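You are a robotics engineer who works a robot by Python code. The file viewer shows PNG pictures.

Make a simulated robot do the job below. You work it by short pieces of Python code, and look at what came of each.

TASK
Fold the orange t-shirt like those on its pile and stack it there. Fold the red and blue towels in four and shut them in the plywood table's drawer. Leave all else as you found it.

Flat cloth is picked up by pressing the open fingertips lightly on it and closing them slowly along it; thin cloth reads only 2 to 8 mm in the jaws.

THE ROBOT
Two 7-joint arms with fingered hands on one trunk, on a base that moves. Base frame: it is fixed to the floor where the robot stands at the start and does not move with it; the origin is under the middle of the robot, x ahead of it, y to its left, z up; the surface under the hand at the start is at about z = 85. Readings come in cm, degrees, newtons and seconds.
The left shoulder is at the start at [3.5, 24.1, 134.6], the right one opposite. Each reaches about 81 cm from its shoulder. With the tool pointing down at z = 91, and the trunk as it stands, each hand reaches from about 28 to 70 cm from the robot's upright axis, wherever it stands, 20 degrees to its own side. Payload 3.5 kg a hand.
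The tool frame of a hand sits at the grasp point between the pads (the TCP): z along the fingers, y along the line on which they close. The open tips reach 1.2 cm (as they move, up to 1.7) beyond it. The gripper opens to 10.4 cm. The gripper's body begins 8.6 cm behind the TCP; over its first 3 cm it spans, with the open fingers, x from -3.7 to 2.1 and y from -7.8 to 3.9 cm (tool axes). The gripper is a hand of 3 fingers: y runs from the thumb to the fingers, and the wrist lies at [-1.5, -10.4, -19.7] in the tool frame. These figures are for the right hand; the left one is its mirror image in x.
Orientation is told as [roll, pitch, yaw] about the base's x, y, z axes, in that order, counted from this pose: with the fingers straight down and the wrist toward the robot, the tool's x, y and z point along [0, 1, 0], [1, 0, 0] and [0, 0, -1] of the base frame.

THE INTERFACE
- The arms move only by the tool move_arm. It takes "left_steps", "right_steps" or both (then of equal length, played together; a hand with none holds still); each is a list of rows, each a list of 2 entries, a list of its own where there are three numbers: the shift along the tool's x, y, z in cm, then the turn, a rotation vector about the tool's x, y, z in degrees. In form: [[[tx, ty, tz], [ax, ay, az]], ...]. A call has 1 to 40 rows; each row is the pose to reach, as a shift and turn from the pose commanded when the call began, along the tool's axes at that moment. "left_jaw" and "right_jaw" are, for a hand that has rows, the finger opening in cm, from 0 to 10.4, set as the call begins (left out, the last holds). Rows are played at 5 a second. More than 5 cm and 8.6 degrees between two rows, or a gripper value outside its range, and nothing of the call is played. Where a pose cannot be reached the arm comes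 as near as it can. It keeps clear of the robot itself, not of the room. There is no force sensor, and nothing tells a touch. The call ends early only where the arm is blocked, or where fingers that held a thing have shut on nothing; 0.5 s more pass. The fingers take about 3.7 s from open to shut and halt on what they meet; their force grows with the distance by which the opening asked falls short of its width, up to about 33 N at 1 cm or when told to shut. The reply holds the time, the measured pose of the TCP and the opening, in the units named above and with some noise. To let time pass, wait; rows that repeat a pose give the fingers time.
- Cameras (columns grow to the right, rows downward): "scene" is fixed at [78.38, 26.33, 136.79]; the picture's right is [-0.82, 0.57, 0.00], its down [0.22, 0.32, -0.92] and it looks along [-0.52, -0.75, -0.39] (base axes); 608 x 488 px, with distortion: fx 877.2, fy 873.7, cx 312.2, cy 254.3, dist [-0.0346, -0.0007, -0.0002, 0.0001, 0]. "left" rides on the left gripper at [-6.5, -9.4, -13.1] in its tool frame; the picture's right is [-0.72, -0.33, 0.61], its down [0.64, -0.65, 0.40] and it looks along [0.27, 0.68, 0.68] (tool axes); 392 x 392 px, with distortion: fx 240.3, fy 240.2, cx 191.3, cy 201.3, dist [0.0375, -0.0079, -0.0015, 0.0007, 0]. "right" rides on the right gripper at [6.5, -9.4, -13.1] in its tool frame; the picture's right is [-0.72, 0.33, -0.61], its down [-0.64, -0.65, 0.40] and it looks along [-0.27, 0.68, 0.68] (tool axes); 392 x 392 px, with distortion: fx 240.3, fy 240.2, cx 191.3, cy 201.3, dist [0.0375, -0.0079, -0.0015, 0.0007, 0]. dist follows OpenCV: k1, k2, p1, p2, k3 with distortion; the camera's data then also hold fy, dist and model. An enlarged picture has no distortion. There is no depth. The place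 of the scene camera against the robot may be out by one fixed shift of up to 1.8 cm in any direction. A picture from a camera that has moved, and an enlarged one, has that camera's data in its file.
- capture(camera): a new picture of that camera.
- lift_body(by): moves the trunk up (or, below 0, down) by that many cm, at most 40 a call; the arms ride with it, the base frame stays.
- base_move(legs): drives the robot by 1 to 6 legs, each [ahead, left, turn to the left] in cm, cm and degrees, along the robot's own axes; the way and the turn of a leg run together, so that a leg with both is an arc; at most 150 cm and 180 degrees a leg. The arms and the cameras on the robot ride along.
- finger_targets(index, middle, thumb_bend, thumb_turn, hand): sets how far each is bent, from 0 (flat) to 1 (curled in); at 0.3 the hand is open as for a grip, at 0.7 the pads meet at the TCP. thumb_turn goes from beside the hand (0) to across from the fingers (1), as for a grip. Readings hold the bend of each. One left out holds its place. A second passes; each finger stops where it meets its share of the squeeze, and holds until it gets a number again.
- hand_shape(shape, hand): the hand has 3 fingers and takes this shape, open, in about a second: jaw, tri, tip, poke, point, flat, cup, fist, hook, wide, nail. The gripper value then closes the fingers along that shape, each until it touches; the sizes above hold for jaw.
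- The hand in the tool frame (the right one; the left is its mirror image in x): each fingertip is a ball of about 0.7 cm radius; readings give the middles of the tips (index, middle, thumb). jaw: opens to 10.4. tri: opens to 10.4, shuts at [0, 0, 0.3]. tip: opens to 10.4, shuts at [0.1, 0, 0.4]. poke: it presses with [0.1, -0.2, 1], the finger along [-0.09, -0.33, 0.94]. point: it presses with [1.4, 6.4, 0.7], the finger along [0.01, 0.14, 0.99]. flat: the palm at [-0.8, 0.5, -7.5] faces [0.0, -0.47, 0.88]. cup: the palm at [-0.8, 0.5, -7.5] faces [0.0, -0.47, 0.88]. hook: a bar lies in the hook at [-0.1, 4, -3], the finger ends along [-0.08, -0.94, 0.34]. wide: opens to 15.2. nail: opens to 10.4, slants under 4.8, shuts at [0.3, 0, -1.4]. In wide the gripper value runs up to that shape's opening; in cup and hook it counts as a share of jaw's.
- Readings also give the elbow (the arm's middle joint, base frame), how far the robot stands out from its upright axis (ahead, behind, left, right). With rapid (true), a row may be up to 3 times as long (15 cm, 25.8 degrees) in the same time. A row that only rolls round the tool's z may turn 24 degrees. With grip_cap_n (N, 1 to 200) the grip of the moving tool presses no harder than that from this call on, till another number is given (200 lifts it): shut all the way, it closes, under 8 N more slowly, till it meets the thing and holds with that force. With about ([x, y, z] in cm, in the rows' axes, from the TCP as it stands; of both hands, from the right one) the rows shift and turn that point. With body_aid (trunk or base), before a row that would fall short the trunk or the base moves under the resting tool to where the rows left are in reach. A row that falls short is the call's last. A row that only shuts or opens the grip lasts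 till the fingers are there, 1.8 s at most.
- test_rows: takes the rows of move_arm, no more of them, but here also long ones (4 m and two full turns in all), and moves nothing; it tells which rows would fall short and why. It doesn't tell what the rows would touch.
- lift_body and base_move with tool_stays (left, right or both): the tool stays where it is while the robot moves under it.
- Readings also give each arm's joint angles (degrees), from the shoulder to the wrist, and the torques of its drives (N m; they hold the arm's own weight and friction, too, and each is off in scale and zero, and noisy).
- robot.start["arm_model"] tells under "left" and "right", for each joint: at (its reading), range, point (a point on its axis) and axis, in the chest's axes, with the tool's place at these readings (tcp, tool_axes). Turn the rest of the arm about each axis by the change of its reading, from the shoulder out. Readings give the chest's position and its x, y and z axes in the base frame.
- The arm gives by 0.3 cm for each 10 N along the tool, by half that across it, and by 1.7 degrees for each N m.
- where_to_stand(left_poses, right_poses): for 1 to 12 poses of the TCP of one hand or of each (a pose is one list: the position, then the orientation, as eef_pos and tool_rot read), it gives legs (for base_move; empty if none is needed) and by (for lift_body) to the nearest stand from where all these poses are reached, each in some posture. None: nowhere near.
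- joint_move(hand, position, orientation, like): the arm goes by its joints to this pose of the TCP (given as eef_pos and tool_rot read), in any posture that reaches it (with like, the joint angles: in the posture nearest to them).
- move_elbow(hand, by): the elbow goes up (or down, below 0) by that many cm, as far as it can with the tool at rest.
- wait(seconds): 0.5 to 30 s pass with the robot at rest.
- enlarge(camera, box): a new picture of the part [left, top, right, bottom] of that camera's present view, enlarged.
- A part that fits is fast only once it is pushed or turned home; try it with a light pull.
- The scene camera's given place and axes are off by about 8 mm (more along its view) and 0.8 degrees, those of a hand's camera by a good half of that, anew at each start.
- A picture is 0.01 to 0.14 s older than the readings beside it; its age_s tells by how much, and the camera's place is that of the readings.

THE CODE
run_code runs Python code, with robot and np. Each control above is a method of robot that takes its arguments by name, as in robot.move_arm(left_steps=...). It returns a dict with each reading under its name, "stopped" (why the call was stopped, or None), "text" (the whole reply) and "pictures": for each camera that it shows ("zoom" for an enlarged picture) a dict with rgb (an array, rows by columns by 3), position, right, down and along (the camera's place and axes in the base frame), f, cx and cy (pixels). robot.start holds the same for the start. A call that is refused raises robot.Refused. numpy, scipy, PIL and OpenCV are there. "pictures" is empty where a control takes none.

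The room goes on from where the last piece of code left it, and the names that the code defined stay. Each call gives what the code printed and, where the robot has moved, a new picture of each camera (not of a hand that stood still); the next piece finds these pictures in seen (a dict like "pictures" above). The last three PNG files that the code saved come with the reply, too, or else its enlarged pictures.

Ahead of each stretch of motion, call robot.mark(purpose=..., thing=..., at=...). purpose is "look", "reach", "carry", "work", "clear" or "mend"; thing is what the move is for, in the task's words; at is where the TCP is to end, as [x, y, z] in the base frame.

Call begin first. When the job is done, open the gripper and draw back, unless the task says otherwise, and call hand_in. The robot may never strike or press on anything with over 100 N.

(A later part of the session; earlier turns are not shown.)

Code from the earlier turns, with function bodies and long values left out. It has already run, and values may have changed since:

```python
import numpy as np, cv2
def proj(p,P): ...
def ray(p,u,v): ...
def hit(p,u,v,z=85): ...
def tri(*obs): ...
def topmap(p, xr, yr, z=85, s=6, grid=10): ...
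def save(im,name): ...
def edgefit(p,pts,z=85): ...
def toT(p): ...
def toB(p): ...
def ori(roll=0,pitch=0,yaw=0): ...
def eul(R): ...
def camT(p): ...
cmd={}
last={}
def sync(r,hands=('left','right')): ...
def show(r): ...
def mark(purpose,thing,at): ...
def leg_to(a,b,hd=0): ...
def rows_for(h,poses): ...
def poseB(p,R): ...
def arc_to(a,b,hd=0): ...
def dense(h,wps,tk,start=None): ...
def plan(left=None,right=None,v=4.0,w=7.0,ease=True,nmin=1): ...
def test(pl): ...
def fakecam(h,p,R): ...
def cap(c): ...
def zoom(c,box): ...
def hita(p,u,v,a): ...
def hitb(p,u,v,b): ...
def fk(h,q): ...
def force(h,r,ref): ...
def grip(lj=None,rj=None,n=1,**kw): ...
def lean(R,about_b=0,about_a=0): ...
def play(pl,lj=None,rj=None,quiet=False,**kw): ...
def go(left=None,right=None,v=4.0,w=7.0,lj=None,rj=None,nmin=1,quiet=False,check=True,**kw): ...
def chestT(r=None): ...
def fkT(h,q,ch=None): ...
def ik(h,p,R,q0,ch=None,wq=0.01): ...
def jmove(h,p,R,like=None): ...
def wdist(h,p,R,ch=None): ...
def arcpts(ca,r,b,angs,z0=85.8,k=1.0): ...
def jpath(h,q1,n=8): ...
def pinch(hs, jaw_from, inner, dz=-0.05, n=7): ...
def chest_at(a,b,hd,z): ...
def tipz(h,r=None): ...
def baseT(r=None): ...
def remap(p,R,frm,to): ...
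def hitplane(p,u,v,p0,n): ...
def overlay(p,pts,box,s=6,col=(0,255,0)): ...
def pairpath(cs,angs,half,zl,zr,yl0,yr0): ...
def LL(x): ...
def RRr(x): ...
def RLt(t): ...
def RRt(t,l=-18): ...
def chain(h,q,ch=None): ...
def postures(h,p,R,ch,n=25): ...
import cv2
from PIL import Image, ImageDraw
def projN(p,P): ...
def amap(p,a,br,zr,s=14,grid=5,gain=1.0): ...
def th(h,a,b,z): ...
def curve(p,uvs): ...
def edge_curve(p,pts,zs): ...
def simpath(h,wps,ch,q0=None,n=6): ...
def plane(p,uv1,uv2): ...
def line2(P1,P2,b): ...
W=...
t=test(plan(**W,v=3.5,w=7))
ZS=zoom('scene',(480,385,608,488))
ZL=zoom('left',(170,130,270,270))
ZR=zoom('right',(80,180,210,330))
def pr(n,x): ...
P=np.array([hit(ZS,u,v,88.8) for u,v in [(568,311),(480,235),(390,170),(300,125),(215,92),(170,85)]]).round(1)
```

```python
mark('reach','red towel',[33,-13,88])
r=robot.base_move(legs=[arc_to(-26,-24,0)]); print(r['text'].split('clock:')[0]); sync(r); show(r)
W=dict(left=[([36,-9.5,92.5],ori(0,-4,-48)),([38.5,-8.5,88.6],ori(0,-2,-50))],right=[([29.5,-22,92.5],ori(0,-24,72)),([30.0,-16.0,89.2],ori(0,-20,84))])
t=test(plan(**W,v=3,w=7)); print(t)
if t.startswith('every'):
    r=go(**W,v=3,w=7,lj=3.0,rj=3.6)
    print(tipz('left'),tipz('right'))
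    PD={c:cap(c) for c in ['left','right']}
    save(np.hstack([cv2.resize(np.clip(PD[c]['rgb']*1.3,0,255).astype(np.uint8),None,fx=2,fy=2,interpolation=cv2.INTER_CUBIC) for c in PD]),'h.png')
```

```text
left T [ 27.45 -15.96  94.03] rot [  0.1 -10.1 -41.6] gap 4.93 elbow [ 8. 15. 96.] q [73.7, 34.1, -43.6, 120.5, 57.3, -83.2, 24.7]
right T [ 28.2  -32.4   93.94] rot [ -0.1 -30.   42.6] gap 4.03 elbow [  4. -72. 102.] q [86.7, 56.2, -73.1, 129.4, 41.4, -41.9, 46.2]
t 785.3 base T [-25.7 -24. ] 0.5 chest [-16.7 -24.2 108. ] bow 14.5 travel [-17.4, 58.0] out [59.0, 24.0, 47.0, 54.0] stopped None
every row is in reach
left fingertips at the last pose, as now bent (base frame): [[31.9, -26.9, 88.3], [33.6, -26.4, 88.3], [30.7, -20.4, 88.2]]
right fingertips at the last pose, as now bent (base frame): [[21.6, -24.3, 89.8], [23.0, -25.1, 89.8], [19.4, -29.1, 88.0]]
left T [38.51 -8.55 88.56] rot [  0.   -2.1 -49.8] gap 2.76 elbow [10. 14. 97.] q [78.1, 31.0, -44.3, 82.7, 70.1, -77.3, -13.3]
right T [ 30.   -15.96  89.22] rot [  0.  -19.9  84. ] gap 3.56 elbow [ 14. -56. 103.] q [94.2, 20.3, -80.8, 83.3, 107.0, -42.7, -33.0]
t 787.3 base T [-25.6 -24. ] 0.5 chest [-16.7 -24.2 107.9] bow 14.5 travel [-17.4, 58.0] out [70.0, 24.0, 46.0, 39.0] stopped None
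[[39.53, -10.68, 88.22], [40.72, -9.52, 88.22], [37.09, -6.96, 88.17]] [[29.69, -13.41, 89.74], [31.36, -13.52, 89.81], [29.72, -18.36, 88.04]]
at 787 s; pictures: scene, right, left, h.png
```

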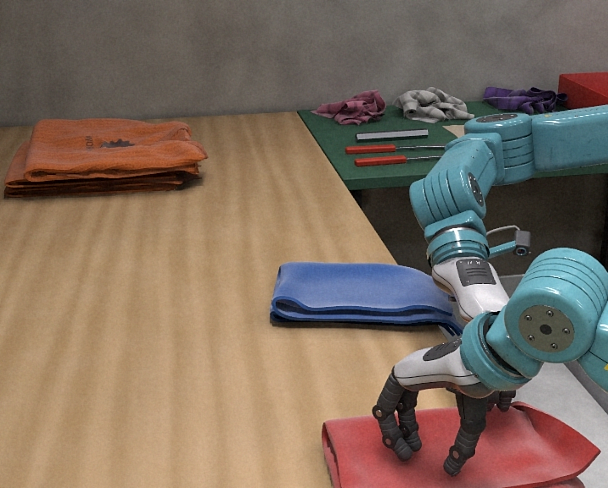

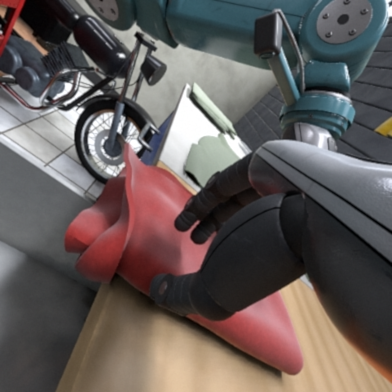

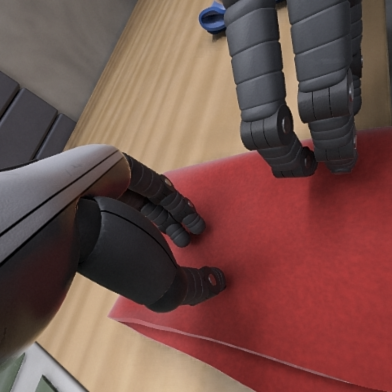

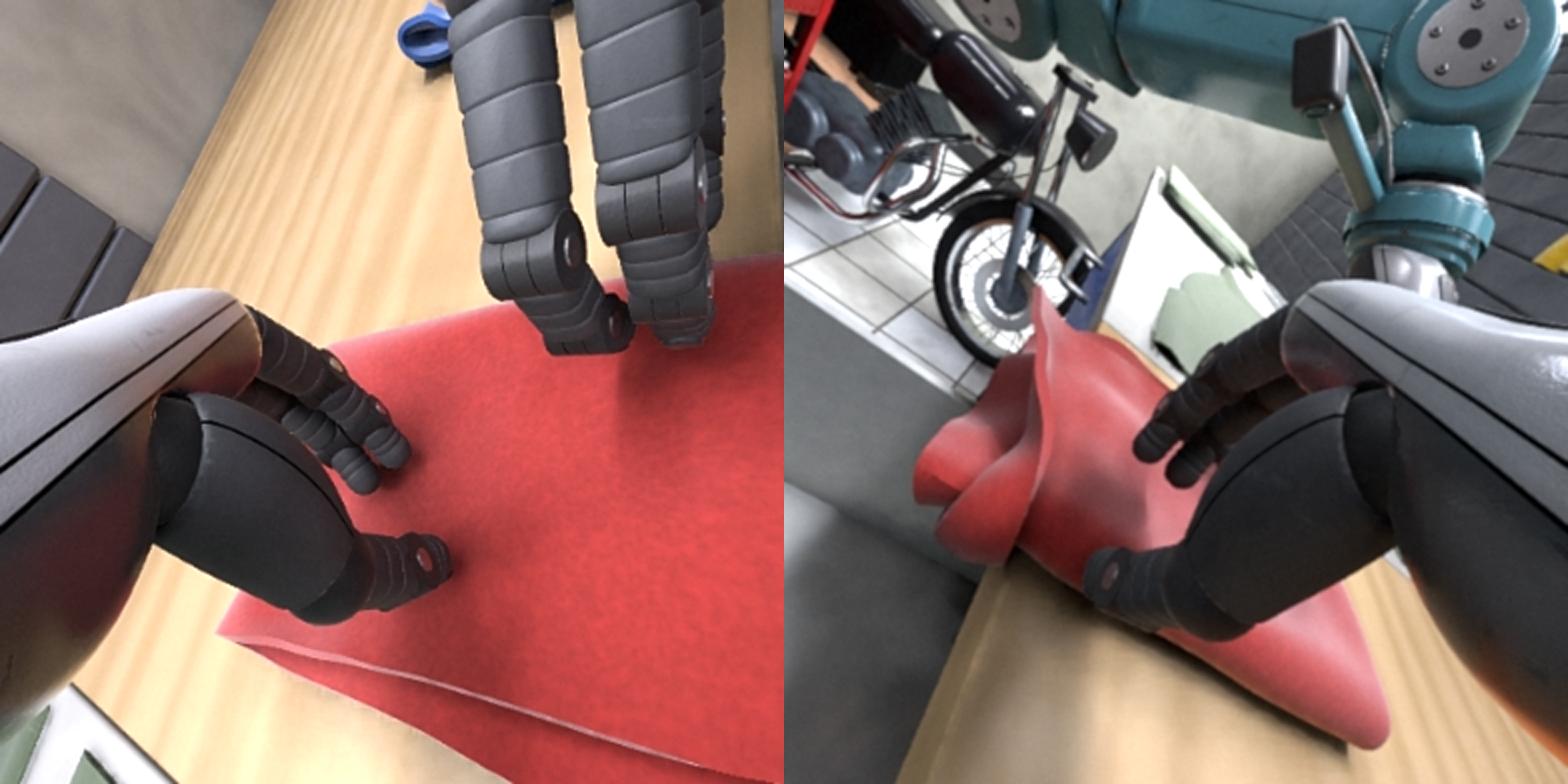

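```python
r0=dict(last)
mark('mend','red towel',[21,-15.2,86])
r=go(left=[([38.5,-8.5,87.4],None)],right=[([29.8,-15.7,87.4],None)],v=1.0,quiet=True)
print(force('left',r,r0)[0],force('right',r,r0)[0],tipz('left'),tipz('right'))
r=go(right=[([26.2,-15.6,87.2],None),([23.5,-15.3,86.3],None),([20.5,-15.2,85.8],None)],v=1.2)
PD={c:cap(c) for c in ['left','right']}
save(np.hstack([cv2.resize(np.clip(PD[c]['rgb']*1.3,0,255).astype(np.uint8),None,fx=2,fy=2,interpolation=cv2.INTER_CUBIC) for c in PD]),'h.png')
ZS=zoom('scene',(480,385,608,488)); save(np.clip(ZS['rgb']*1.2,0,255).astype(np.uint8),'z3.png')
```

```text
[-0.3  1.5  2.3] [ 0.4  0.4 -0.6] [[39.54, -10.69, 87.21], [40.73, -9.52, 87.21], [37.09, -6.85, 87.12]] [[29.46, -13.09, 87.94], [31.13, -13.2, 88.01], [29.48, -18.04, 86.24]]
left T [38.5  -8.59 87.52] rot [  0.   -2.1 -49.8] gap 1.95 elbow [10. 14. 97.] q [76.8, 31.1, -44.5, 82.6, 69.6, -76.1, -13.8]
right T [ 20.49 -15.17  85.86] rot [  0.1 -20.   83.9] gap 3.56 elbow [ 13. -59. 103.] q [95.1, 26.3, -91.7, 107.0, 84.6, -30.1, -5.0]
t 791.8 base T [-25.9 -24.4] 0.4 chest [-16.7 -24.2 108. ] bow 14.5 travel [-17.4, 58.0] out [69.0, 24.0, 46.0, 40.0] stopped None
at 792 s; pictures: scene, right, left, h.png, z3.png
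```

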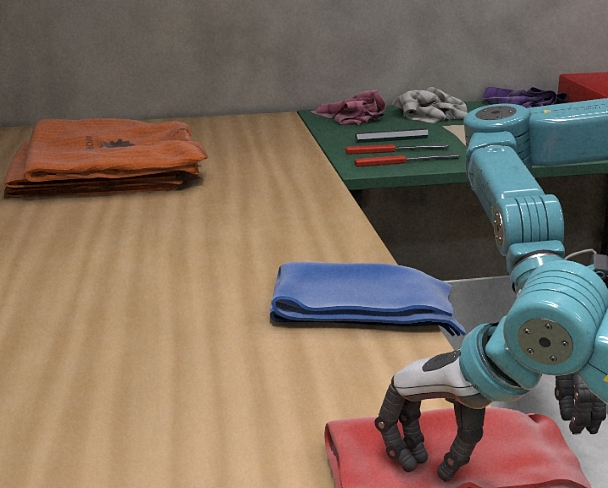

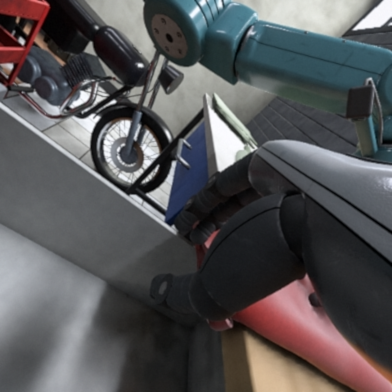

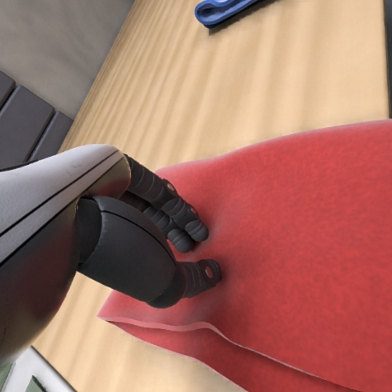

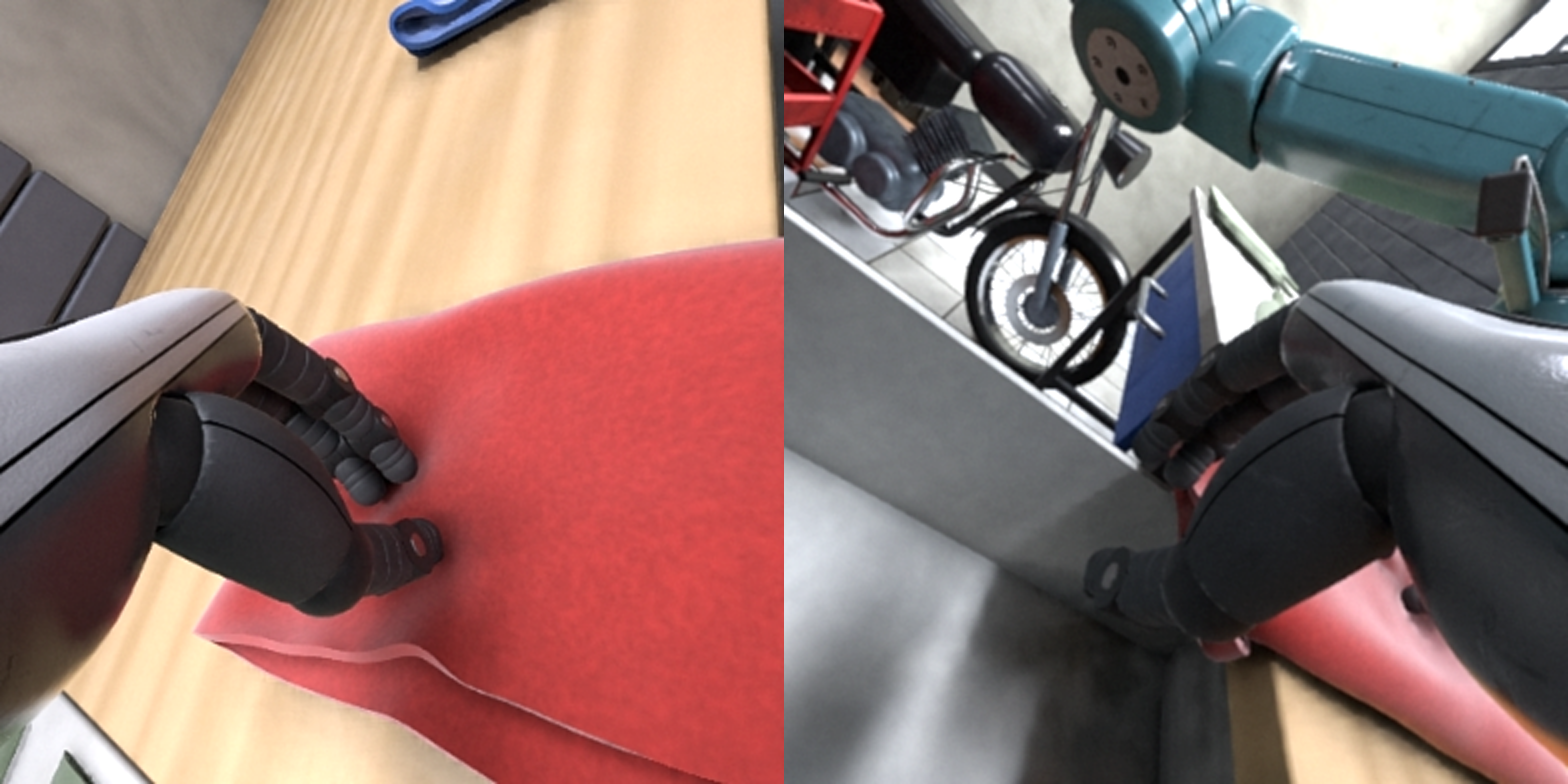

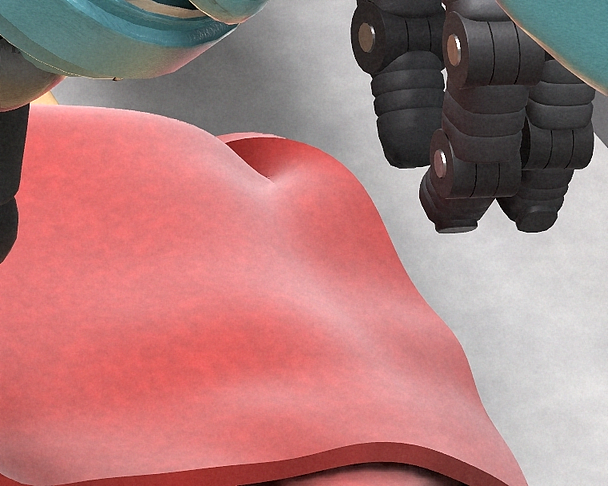

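```python
mark('clear','red towel',[19,-33,92])
W=dict(right=[([18.5,-20,88.5],ori(0,-24,76)),([20,-33,92],ori(0,-30,62))])
r=go(**W,v=3,w=7,rj=6.0)
Rr=cap('right')
ZR=zoom('right',(60,130,200,290)); save(np.clip(ZR['rgb']*1.5,0,255).astype(np.uint8),'z2.png')
```

```text
left T [38.52 -8.57 87.52] rot [  0.   -2.1 -49.8] gap 1.83 elbow [10. 14. 97.] q [76.8, 31.1, -44.5, 82.7, 69.6, -76.1, -13.8]
right T [ 19.97 -32.96  92.06] rot [  0.3 -30.   61.7] gap 5.89 elbow [ -1. -75. 105.] q [93.1, 68.0, -85.5, 135.5, 68.6, -22.5, 15.5]
t 794.0 base T [-25.9 -24.4] 0.4 chest [-16.7 -24.2 108. ] bow 14.5 travel [-17.4, 58.0] out [69.0, 24.0, 46.0, 57.0] stopped None
at 794 s; pictures: scene, right, z2.png
```

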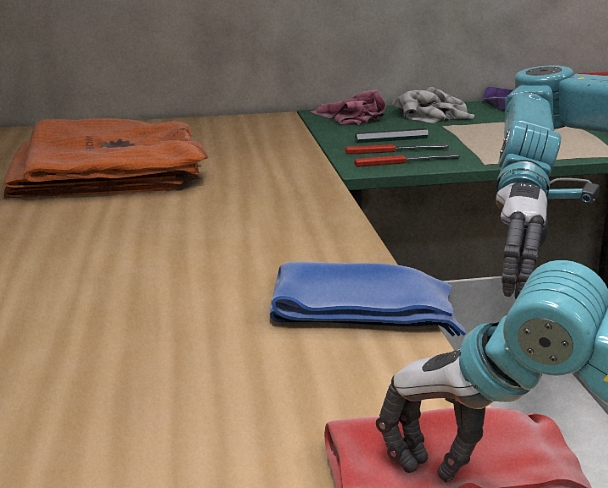

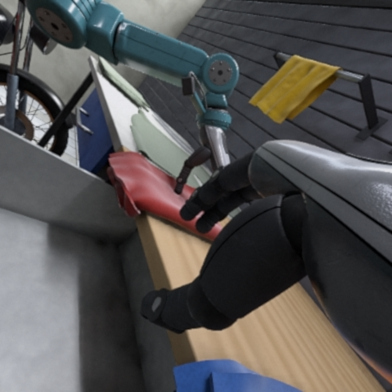

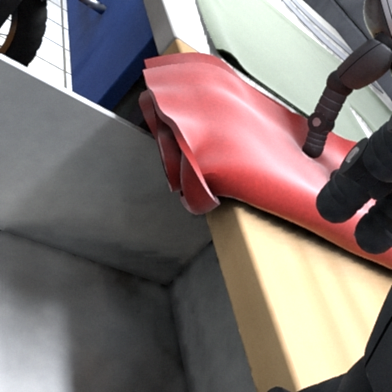

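```python
mark('work','red towel',[40.8,-9,87.4])
r=go(left=[([40.9,-9.2,87.35],None)],v=0.7)
ZR=zoom('right',(60,130,200,290)); save(np.clip(ZR['rgb']*1.5,0,255).astype(np.uint8),'z2.png')
ZS=zoom('scene',(300,350,608,488)); save(np.clip(ZS['rgb']*1.2,0,255).astype(np.uint8),'z3.png')
```

```text
left T [40.86 -9.18 87.51] rot [ -0.1  -2.  -49.8] gap 1.83 elbow [11. 12. 98.] q [79.7, 27.0, -45.1, 74.1, 69.3, -75.4, -17.6]
right T [ 19.96 -32.93  92.07] rot [  0.3 -29.9  61.7] gap 5.89 elbow [ -1. -75. 105.] q [93.1, 67.9, -85.5, 135.5, 68.6, -22.6, 15.6]
t 795.3 base T [-25.9 -24.4] 0.4 chest [-16.7 -24.2 108. ] bow 14.5 travel [-17.4, 58.0] out [72.0, 24.0, 44.0, 57.0] stopped None
at 795 s; pictures: scene, left, z2.png, z3.png
```

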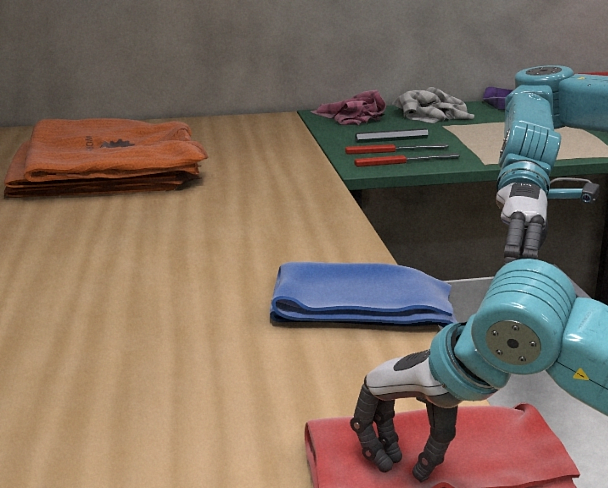

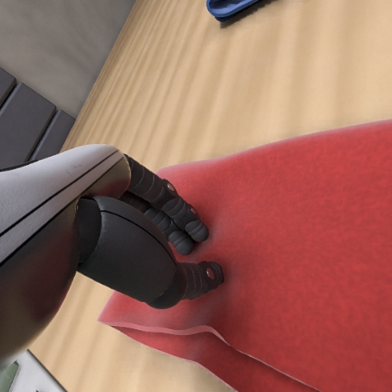

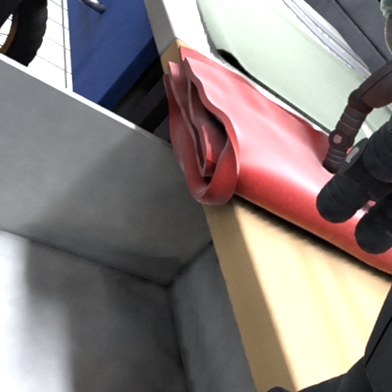

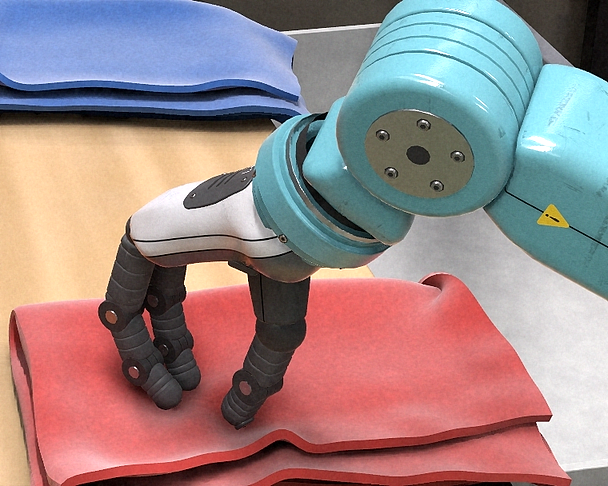

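```python
mark('reach','red towel',[25.5,-12.5,84.5])
W=dict(left=[([39.5,-9.2,91.5],ori(0,-6,-46)),([27,-11,93],ori(0,-28,-22)),([19.5,-12.3,88.5],ori(0,-44,-4)),([19,-12.5,85.3],ori(0,-48,0))])
t=test(plan(**W,v=3,w=7)); print(t)
print([ (o[0],o[2],o[3]) for o in simpath('left',[cmd['left']]+[(np.array(p,float),R) for p,R in W['left']],chestT())])
if t.startswith('every'):
    r=go(left=W['left'][:1],v=2.2,w=7,quiet=True)
    r=go(left=W['left'][1:],v=3,w=7,lj=6.5)
    print(tipz('left'))
    PE={c:cap(c) for c in ['left','right']}
    save(np.hstack([cv2.resize(np.clip(PE[c]['rgb']*1.4,0,255).astype(np.uint8),None,fx=2,fy=2,interpolation=cv2.INTER_CUBIC) for c in PE]),'h.png')
    save(amap(PE['left'],25.2,(-24,0),(78,92),s=40,grid=2,gain=1.8),'am.png')
```

```text
left hand would fall short: row 8, 9, 10, 11, 12 (row 8: joint 4 at its end (1 is at the shoulder); short by 1.7 cm and 4.0 degrees; another posture of the arm reaches the last pose; with body_aid the robot looks for a place from which the rows are in reach)
left fingertips at the last pose, as now bent (base frame): [[13.1, -20.3, 86.1], [13.8, -18.7, 86.1], [11.3, -18.9, 83.8]]
[([79, 31, -43, 84, 68, -76, -9], 47.0, [10.0, 14.0, 98.0]), ([52, 41, -35, 139, 27, -78, 40], 25.6, [1.0, 19.0, 90.0]), ([25, 29, -60, 144, -51, -81, 57], 20.2, [-8.0, 12.0, 81.0]), ([20, 32, -61, 144, -56, -78, 62], 23.4, [-11.0, 14.0, 81.0])]
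at 795 s; pictures: scene
```

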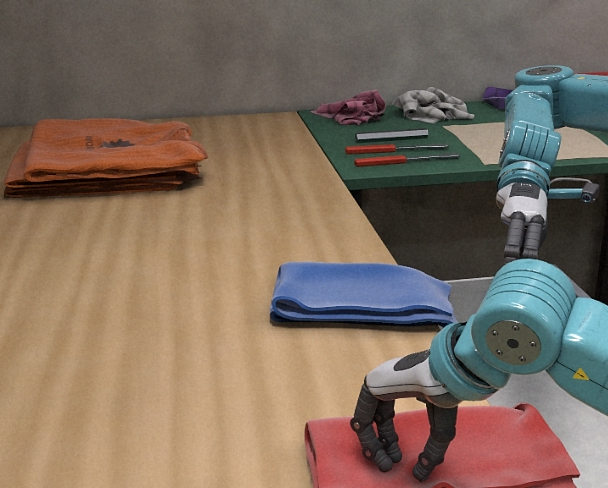

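```python
for cz,bb in ((117,-24.3),(115,-24.3)):
    ch=chest_at(-25.8,bb,0.4,cz); print(cz,ch[0].round(1))
    w=[([39.5,-9.2,100],ori(0,-6,-46)),([27,-11,95],ori(0,-28,-22)),([20,-12.5,85.3],ori(0,-48,0)),([26,-12.5,84.5],ori(0,-48,0)),([31,-13,100],ori(0,-35,0)),([30,-16,111],ori(0,-20,-10)),([18,-35,106],ori(0,-15,-55)),([16,-55,95],ori(0,-12,-88)),([16,-48,84],ori(0,-22,-88)),([16,-35,74.5],ori(0,-32,-88)),([16,-29,76],ori(0,-30,-88)),([16,-24,90],ori(0,-25,-70))]
    for o in simpath('left',w,ch): print('  L',o)
    w=[([20,-33,101],ori(0,-30,62)),([19,-44,86],ori(0,-48,-10)),([25,-45,84.5],ori(0,-48,-12)),([31,-46,100],ori(0,-35,-10)),([30,-43,111],ori(0,-20,5)),([18,-28,106],ori(0,-15,55)),([16,-11,95],ori(0,-12,88)),([16,-18,84],ori(0,-22,88)),([16,-31,75.5],ori(0,-32,88)),([16,-37,78],ori(0,-30,88))]
    for o in simpath('right',w,ch): print('  R',o)
```

```text
117 [-20.1 -24.3 117. ]
  L ([36, 38, -35, 129, 18, -63, 34], 0.01, 30.3, [-5.0, 17.0, 96.0])
  L ([-2, 19, -39, 123, -64, -46, 68], 0.02, 32.7, [-22.0, 8.0, 88.0])
  L ([7, 16, -37, 113, -58, -44, 68], 0.0, 36.7, [-17.0, 7.0, 87.0])
  L ([37, 12, -33, 124, -15, -81, 34], 0.01, 32.3, [-2.0, 4.0, 91.0])
  L ([63, 1, -25, 116, 8, -110, 22], 0.0, 35.5, [8.0, -1.0, 101.0])
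  L ([56, -12, -37, 114, 29, -102, 9], 0.0, 36.5, [5.0, -8.0, 99.0])
  L ([80, -23, -74, 57, 75, -51, -16], 0.17, 53.9, [7.0, -14.0, 109.0])
  L ([62, -4, -77, 72, 75, -36, -28], 0.01, 50.2, [6.0, -5.0, 99.0])
  L ([42, 14, -64, 76, 102, -37, -76], 0.02, 49.4, [-1.0, 5.0, 92.0])
  L ([42, 24, -63, 85, 102, -39, -72], 0.0, 46.5, [-2.0, 10.0, 93.0])
  L ([46, 39, -55, 122, 60, -44, -7], 0.01, 33.2, [-2.0, 17.0, 98.0])
  R ([17, 44, -63, 129, -59, -80, 88], 0.01, 30.3, [-14.0, -67.0, 94.0])
  R ([23, 40, -60, 118, -54, -74, 90], 0.0, 34.9, [-11.0, -66.0, 93.0])
  R ([48, 42, -45, 129, -5, -86, 62], 0.01, 30.2, [-1.0, -67.0, 99.0])
  R ([71, 36, -34, 122, 36, -99, 44], 0.0, 33.1, [5.0, -65.0, 107.0])
  R ([65, 29, -37, 130, 62, -86, 21], 0.0, 29.9, [6.0, -61.0, 103.0])
  R ([63, 6, -56, 99, 66, -71, -14], 0.01, 42.1, [7.0, -49.0, 100.0])
  R ([44, 21, -53, 100, 75, -55, -39], 0.01, 41.6, [-0.0, -57.0, 94.0])
  R ([27, 32, -38, 87, 105, -58, -84], 0.01, 46.0, [-8.0, -63.0, 92.0])
  R ([26, 40, -33, 91, 109, -62, -83], 0.0, 44.6, [-9.0, -66.0, 94.0])
115 [-19.5 -24.3 115. ]
  L ([40, 40, -36, 132, 21, -67, 36], 0.01, 29.2, [-4.0, 18.0, 95.0])
  L ([2, 23, -44, 128, -61, -54, 67], 0.02, 30.8, [-20.0, 10.0, 86.0])
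  L ([12, 21, -42, 118, -54, -51, 67], 0.0, 34.8, [-15.0, 9.0, 86.0])
  L ([42, 13, -35, 127, -13, -86, 36], 0.01, 31.3, [-0.0, 5.0, 91.0])
  L ([68, 2, -25, 116, 11, -113, 24], 0.0, 35.5, [9.0, -0.0, 101.0])
  L ([61, -13, -36, 114, 31, -104, 12], 0.0, 36.3, [6.0, -8.0, 98.0])
  L ([83, -23, -72, 60, 73, -54, -14], 0.13, 53.4, [8.0, -14.0, 107.0])
  L ([65, -4, -76, 77, 71, -39, -23], 0.0, 49.1, [7.0, -5.0, 98.0])
  L ([44, 17, -66, 82, 98, -35, -69], 0.02, 47.6, [-0.0, 6.0, 91.0])
  L ([45, 27, -64, 91, 99, -38, -66], 0.0, 44.8, [-1.0, 11.0, 92.0])
  L ([49, 39, -55, 125, 60, -46, -3], 0.01, 31.8, [-1.0, 17.0, 96.0])
  R ([24, 47, -69, 133, -57, -85, 87], 0.01, 28.3, [-11.0, -68.0, 93.0])
  R ([29, 44, -65, 123, -50, -80, 90], 0.0, 33.0, [-8.0, -67.0, 93.0])
  R ([55, 44, -48, 131, -1, -90, 64], 0.01, 29.2, [0.0, -68.0, 99.0])
  R ([77, 38, -36, 122, 40, -101, 46], 0.0, 33.1, [7.0, -65.0, 107.0])
  R ([71, 30, -38, 130, 65, -87, 24], 0.0, 29.8, [7.0, -61.0, 103.0])
  R ([67, 6, -57, 101, 67, -72, -10], 0.01, 41.4, [9.0, -49.0, 99.0])
  R ([47, 22, -54, 104, 74, -55, -34], 0.01, 40.2, [1.0, -58.0, 93.0])
  R ([28, 35, -39, 93, 105, -56, -80], 0.01, 44.2, [-7.0, -64.0, 91.0])
  R ([27, 43, -34, 97, 110, -60, -80], 0.0, 42.9, [-8.0, -68.0, 93.0])
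at 795 s; pictures: none, as the robot has not moved
```

```python
mark('reach','red towel',[25.5,-12.5,84.5])
r=go(left=[([40.3,-9.2,90.0],ori(0,-4,-48))],v=2.2,w=7,quiet=True)
r=robot.lift_body(by=9.5); print(r['text'].split('clock:')[0]); sync(r); show(r)
W=dict(left=[([28,-11,95],ori(0,-26,-22)),([20.5,-12.3,89.5],ori(0,-43,-4)),([20,-12.5,85.3],ori(0,-48,0))])
t=test(plan(**W,v=3,w=7)); print(t)
if t.startswith('every'):
    r=go(**W,v=3,w=7,lj=6.5)
    print(tipz('left'))
    PE={c:cap(c) for c in ['left','right']}
    save(np.hstack([cv2.resize(np.clip(PE[c]['rgb']*1.4,0,255).astype(np.uint8),None,fx=2,fy=2,interpolation=cv2.INTER_CUBIC) for c in PE]),'h.png')
    save(amap(PE['left'],25.2,(-24,0),(78,92),s=40,grid=2,gain=1.8),'am.png')
```

```text
left T [40.39 -9.25 99.38] rot [  0.   -4.1 -48. ] gap 3.01 elbow [  9.   8. 107.] q [74.4, 19.1, -33.6, 65.4, 60.9, -79.6, -23.2]
right T [ 20.05 -32.98 101.47] rot [ -0.2 -30.   62. ] gap 5.89 elbow [ -3. -73. 109.] q [63.3, 60.3, -57.0, 127.7, 77.7, -34.1, -0.6]
t 798.1 base T [-25.9 -24.4] 0.4 chest [-20.2 -24.2 117.5] bow 8.8 travel [-26.9, 48.5] out [72.0, 24.0, 40.0, 56.0] stopped None
every row is in reach
left fingertips at the last pose, as now bent (base frame): [[14.4, -20.8, 86.8], [15.1, -19.2, 86.8], [11.8, -19.0, 83.6]]
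left T [ 19.93 -12.4   85.46] rot [ -0.1 -48.    0.1] gap 6.35 elbow [-25.   5.  88.] q [-7.9, 12.7, -32.8, 122.8, -64.7, -38.6, 63.8]
right T [ 19.95 -32.96 101.53] rot [ -0.3 -30.1  62. ] gap 5.89 elbow [ -3. -73. 109.] q [63.4, 60.3, -57.0, 128.0, 77.5, -34.1, -0.2]
t 801.4 base T [-25.9 -24.4] 0.4 chest [-20.2 -24.2 117.5] bow 8.8 travel [-26.9, 48.5] out [50.0, 24.0, 36.0, 56.0] stopped None
[[22.88, -12.99, 88.2], [22.79, -11.27, 88.14], [17.49, -12.44, 82.27]]
at 801 s; pictures: scene, right, left, h.png, am.png
```

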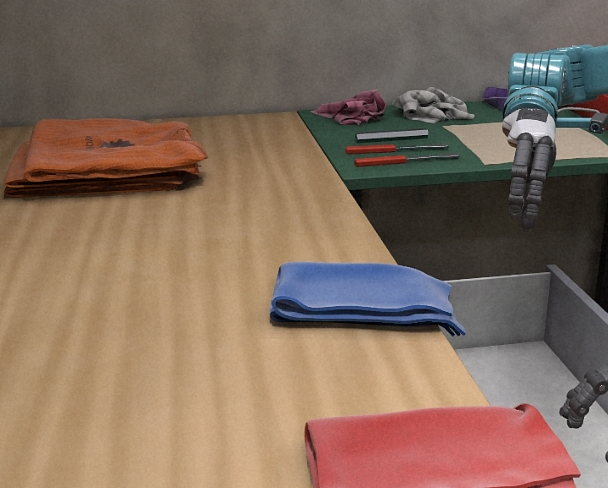

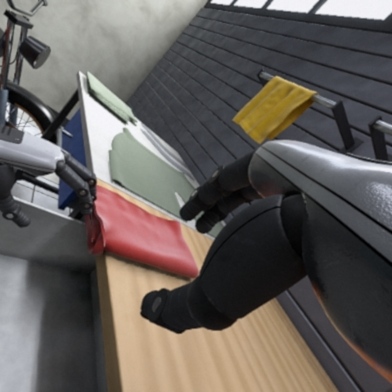

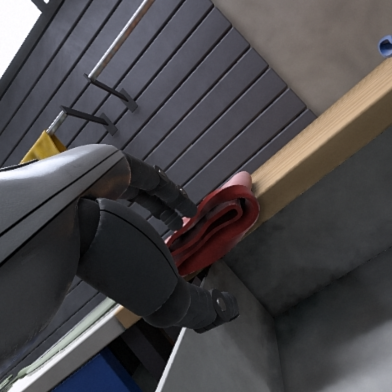

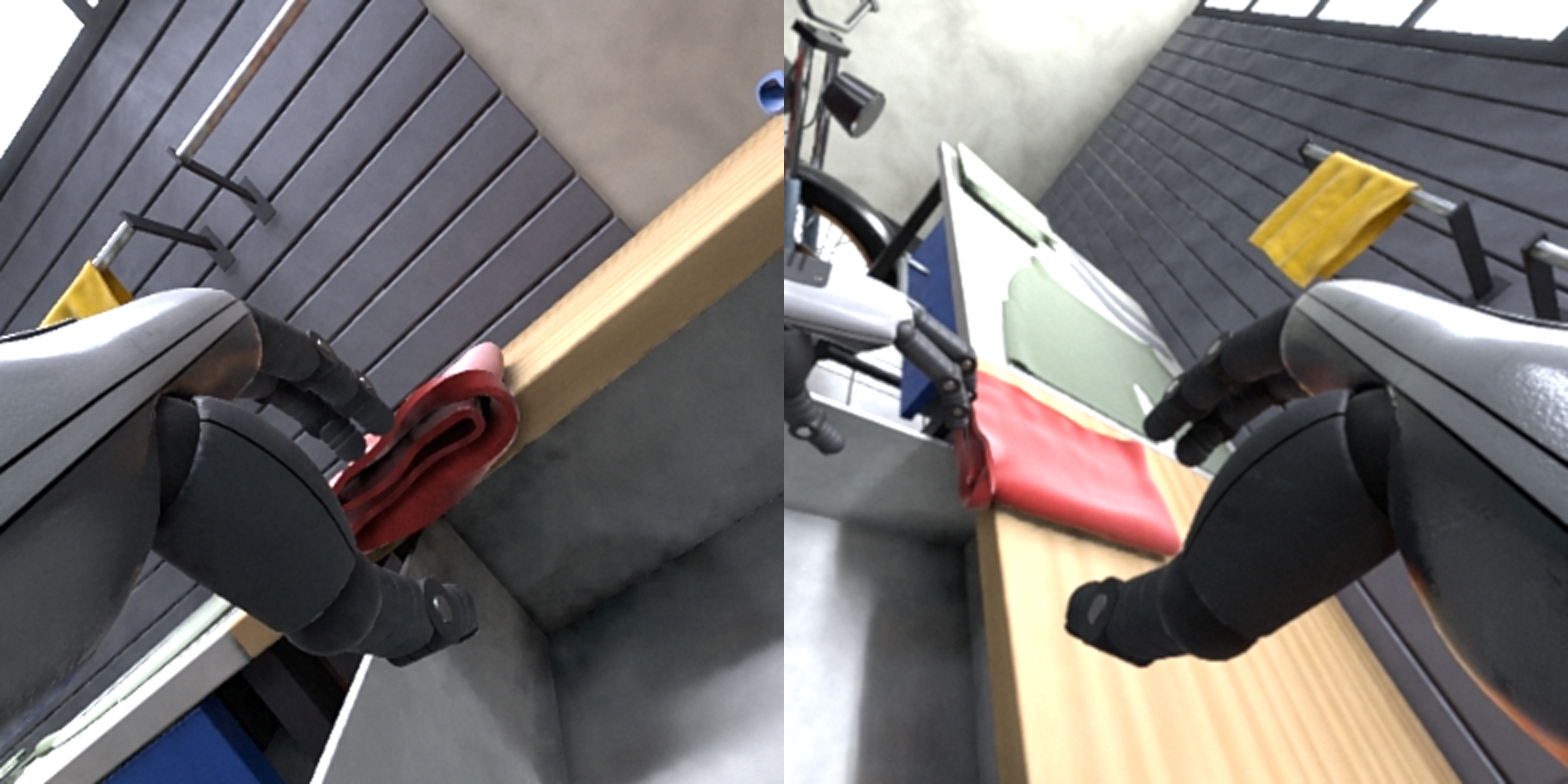

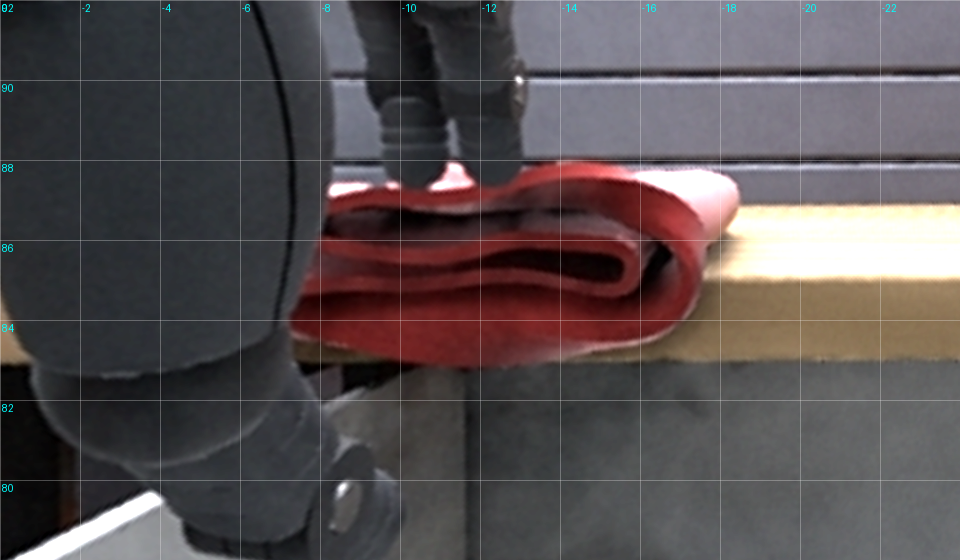

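```python
ZL=zoom('left',(160,165,280,285)); ZR2=zoom('right',(65,185,135,265))
save(np.clip(np.hstack([cv2.resize(z_['rgb'],None,fx=2,fy=2,interpolation=cv2.INTER_CUBIC) for z_ in (ZL,ZR2)])*1.7,0,255).astype(np.uint8),'z.png')
print(np.round(ZL['position'],1),np.round(ZR['position'],1),np.round(ZR2['position'],1))
# earlier right-camera view, rectified on planes across the overhang
def bmap(p,b,ar,zr,s=40,grid=1,gain=1.6):
    A=np.arange(ar[0],ar[1],1/s); zs=np.arange(zr[1],zr[0],-1/s); AA,Z=np.meshgrid(A,zs)
    u,v=projN(p,np.stack([AA,np.full_like(AA,b),Z],-1))
    im=np.clip(cv2.remap(np.ascontiguousarray(p['rgb']).astype(np.uint8),u.astype(np.float32),v.astype(np.float32),cv2.INTER_CUBIC)*gain,0,255).astype(np.uint8)
    I=Image.fromarray(im); D=ImageDraw.Draw(I,'RGBA')
    for a in np.arange(np.ceil(ar[0]),ar[1],grid): x=(a-ar[0])*s; D.line([x,0,x,im.shape[0]],fill=(255,255,255,70)); D.text((x+2,2),str(int(a)),fill=(0,255,255))
    for z in np.arange(np.ceil(zr[0]),zr[1],grid): y=(zr[1]-z)*s; D.line([0,y,im.shape[1],y],fill=(255,255,255,70)); D.text((2,y+2),str(int(z)),fill=(0,255,255))
    return np.array(I)
save(np.hstack([bmap(ZR,-13,(20,32),(79,91)),bmap(ZR2,-13,(20,32),(79,91))]),'bm.png')
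# bottom layer's end: rays from the left camera, projected into the earlier right view
im=np.clip(cv2.resize(ZR['rgb'],None,fx=2,fy=2,interpolation=cv2.INTER_CUBIC)*1.5,0,255).astype(np.uint8)
cl=np.array(PE['left']['position'])
for a,col in ((25,(0,255,0)),(26,(255,255,0)),(27,(0,255,255))):
    for b,z in [(-8,83.55),(-10,83.05),(-12,82.85),(-14,83.1),(-16,83.45),(-17.2,84.3)]:
        P=np.array([25.2,b,z]); Q=cl+(P-cl)*(a-cl[0])/(25.2-cl[0]); u,v=projN(ZR,Q); cv2.circle(im,(int(2*u),int(2*v)),2,col,-1)
save(im[60:500,220:620],'z2.png')
```

```text
[  3.9 -19.   87.3] [  7.3 -42.8  98.9] [  7.2 -42.8 108.2]
at 801 s; pictures: z.png, bm.png, z2.png
```

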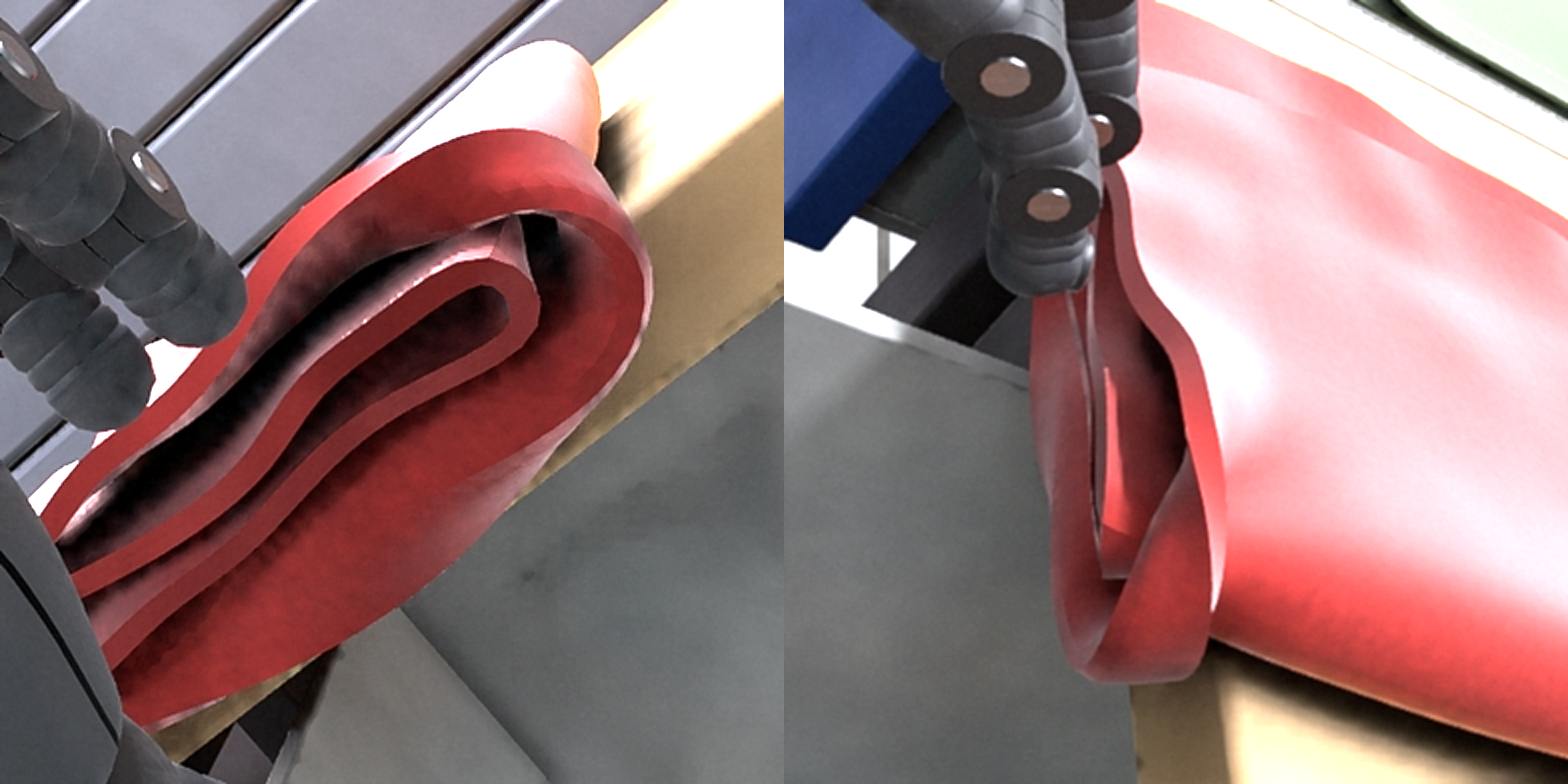

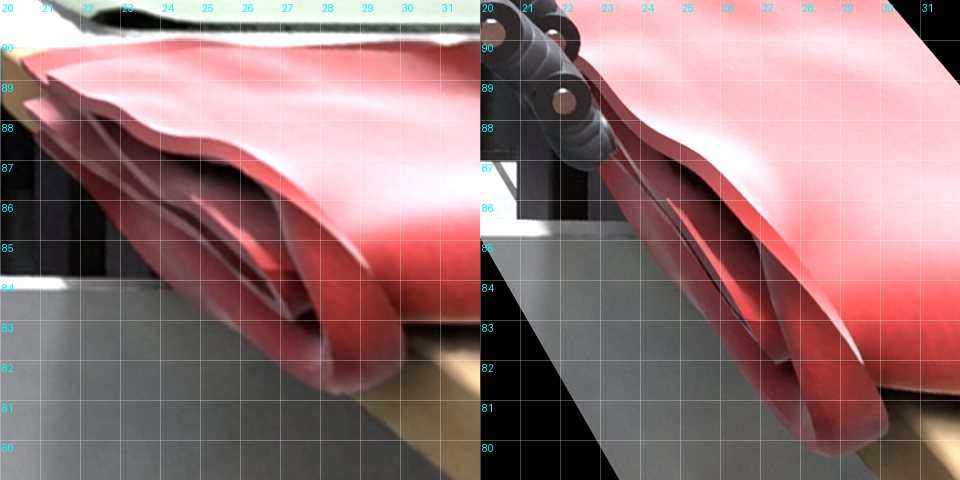

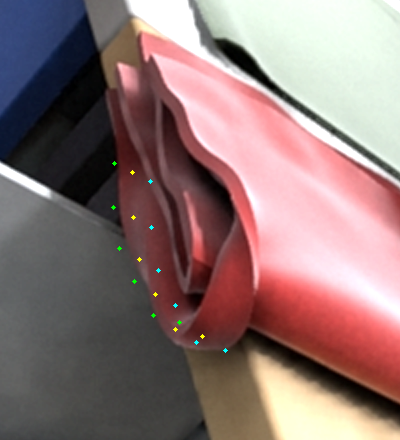

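```python
r0=dict(last)
r=go(left=[([24.5,-11.3,84.7],ori(0,-50,0)),([29.25,-11.0,84.9],ori(0,-50,0))],v=1.6,lj=8.0)
print(tipz('left'),r['left_fingertips'],force('left',r,r0)[0])
ZL=zoom('left',(150,190,330,370)); ZR2=zoom('right',(55,175,145,275))
save(np.clip(np.hstack([cv2.resize(z_['rgb'],None,fx=2,fy=2,interpolation=cv2.INTER_CUBIC) for z_ in (ZL,ZR2)])*1.7,0,255).astype(np.uint8),'z.png')
```

```text
left T [ 29.17 -10.92  85.05] rot [  0.2 -49.8  -0.1] gap 7.94 elbow [-17.   4.  87.] q [6.8, 11.0, -28.2, 108.3, -57.5, -33.5, 64.0]
right T [ 19.96 -32.96 101.54] rot [ -0.3 -30.1  62. ] gap 5.89 elbow [ -3. -73. 109.] q [63.5, 60.3, -57.0, 128.0, 77.4, -34.1, -0.2]
t 803.0 base T [-25.9 -24.4] 0.4 chest [-20.2 -24.2 117.5] bow 8.8 travel [-26.9, 48.5] out [59.0, 24.0, 35.0, 56.0] stopped None
[[32.48, -11.46, 88.43], [32.49, -9.79, 88.48], [26.25, -10.9, 81.13]] [[-0.53, 4.72, 0.35], [1.14, 4.76, 0.33], [0.02, -4.88, 0.3]] [-10.7   1.3   0.9]
at 803 s; pictures: scene, left, z.png
```

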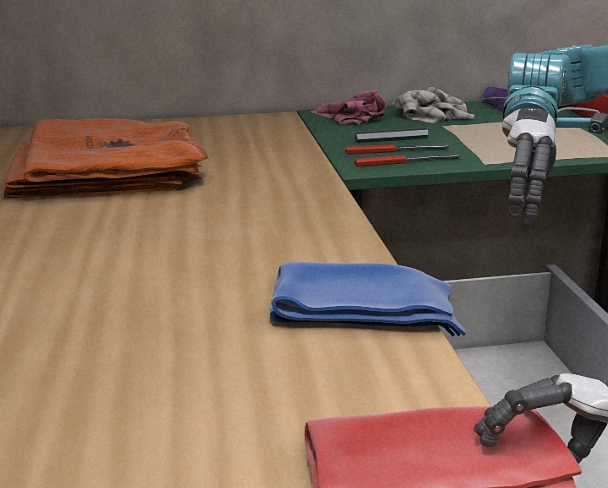

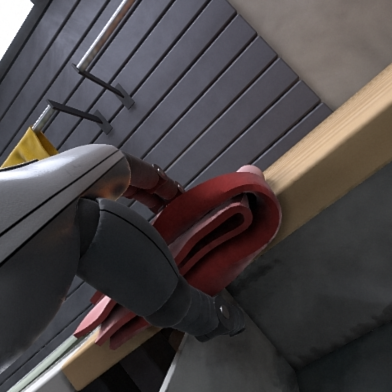

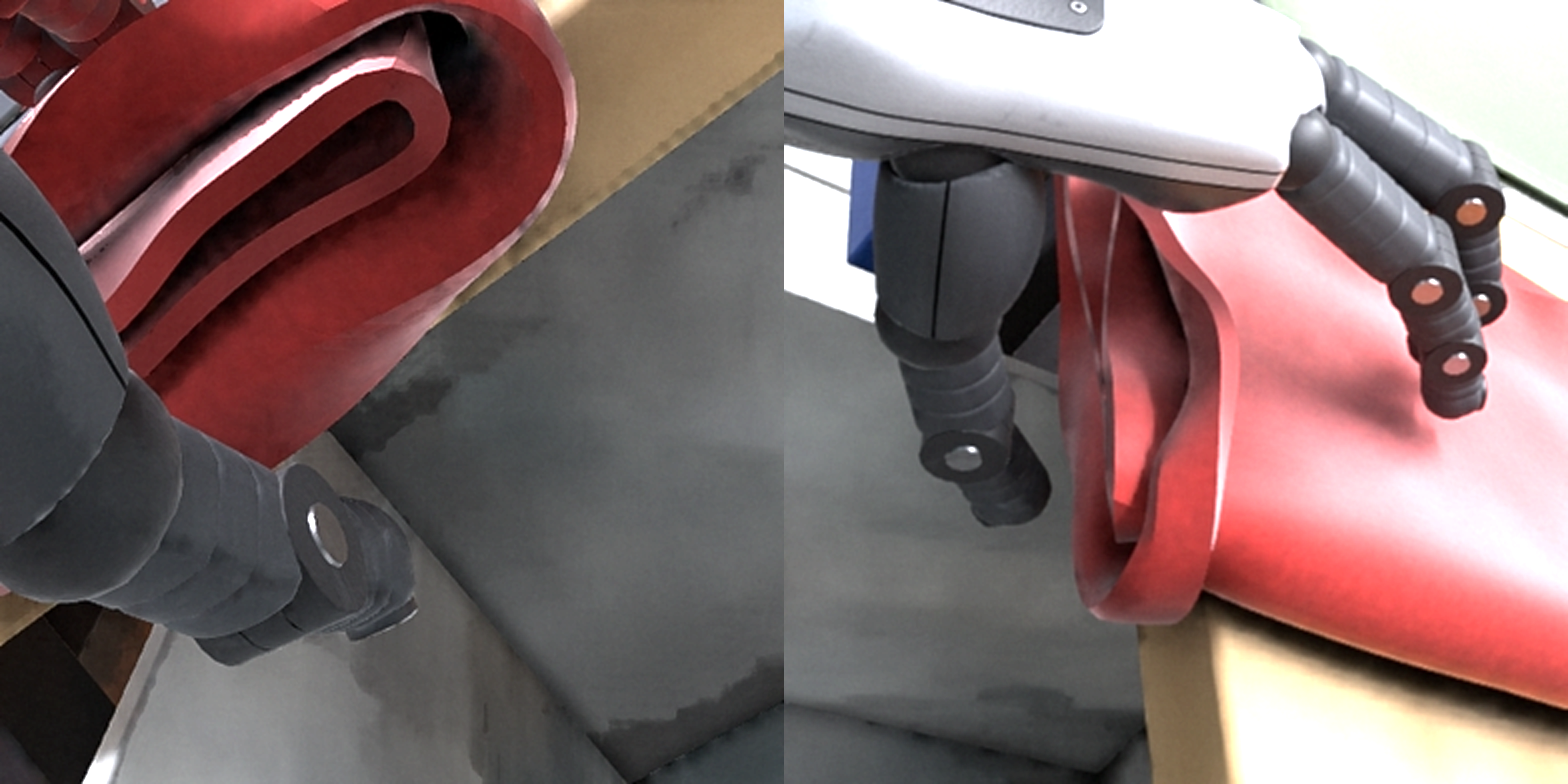

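```python
pL=plane(ZL,(460/2,305/2),(780/2,52/2)); pR=plane(ZR2,((1137-784)/2,630/2),((1145-784)/2,780/2)); print('lower edge',line2(pL,pR,-18))
print('upper edge',hit(ZR2,(1207-784)/2,620/2,85).round(2),hit(ZR2,(1225-784)/2,780/2,85).round(2))
print('thumb tip proj in R zoom',np.array(projN(ZR2,np.array(tipz('left')[2])))*2+[784,0], 'in L zoom',np.array(projN(ZL,np.array(tipz('left')[2])))*2)
pL2=plane(ZL,(280/2,465/2),(400/2,365/2)); pR2=plane(ZR2,((1058-784)/2,320/2),((1068-784)/2,470/2)); print('bottom layer end',line2(pL2,pR2,-11))
```

```text
lower edge [26.93 82.77]
upper edge [ 26.87 -17.87  85.  ] [ 26.77 -21.58  85.  ]
thumb tip proj in R zoom [1040.79031501  476.79523182] in L zoom [336.10431838 557.98915103]
bottom layer end [25.87 82.61]
at 803 s; pictures: none, as the robot has not moved
```

```python
for n,(u,v) in dict(tip=(1018,492),tipend=(1040,508),knuckle=(970,450),j2=(945,335)).items(): print(n,hitb(ZR2,(u-784)/2,v/2,-10.9).round(2))
print('index tip',hitb(ZR2,(1455-784)/2,392/2,-11.46).round(2),tipz('left')[0])
im=np.clip(cv2.resize(ZR2['rgb'],None,fx=2,fy=2,interpolation=cv2.INTER_CUBIC)*1.7,0,255).astype(np.uint8)
for t in tipz('left'):
    u,v=projN(ZR2,np.array(t)); cv2.circle(im,(int(2*u),int(2*v)),29,(0,255,0),1)
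save(im,'z.png')
save(bmap(ZR2,-10.9,(18,35),(77,92),s=45),'bm.png')
```

```text
tip [ 26.09 -10.9   80.52]
tipend [ 26.77 -10.9   80.28]
knuckle [ 24.55 -10.9   81.22]
j2 [ 22.41 -10.9   83.82]
index tip [ 32.4  -11.46  87.74] [32.48, -11.46, 88.43]
at 803 s; pictures: z.png, bm.png
```

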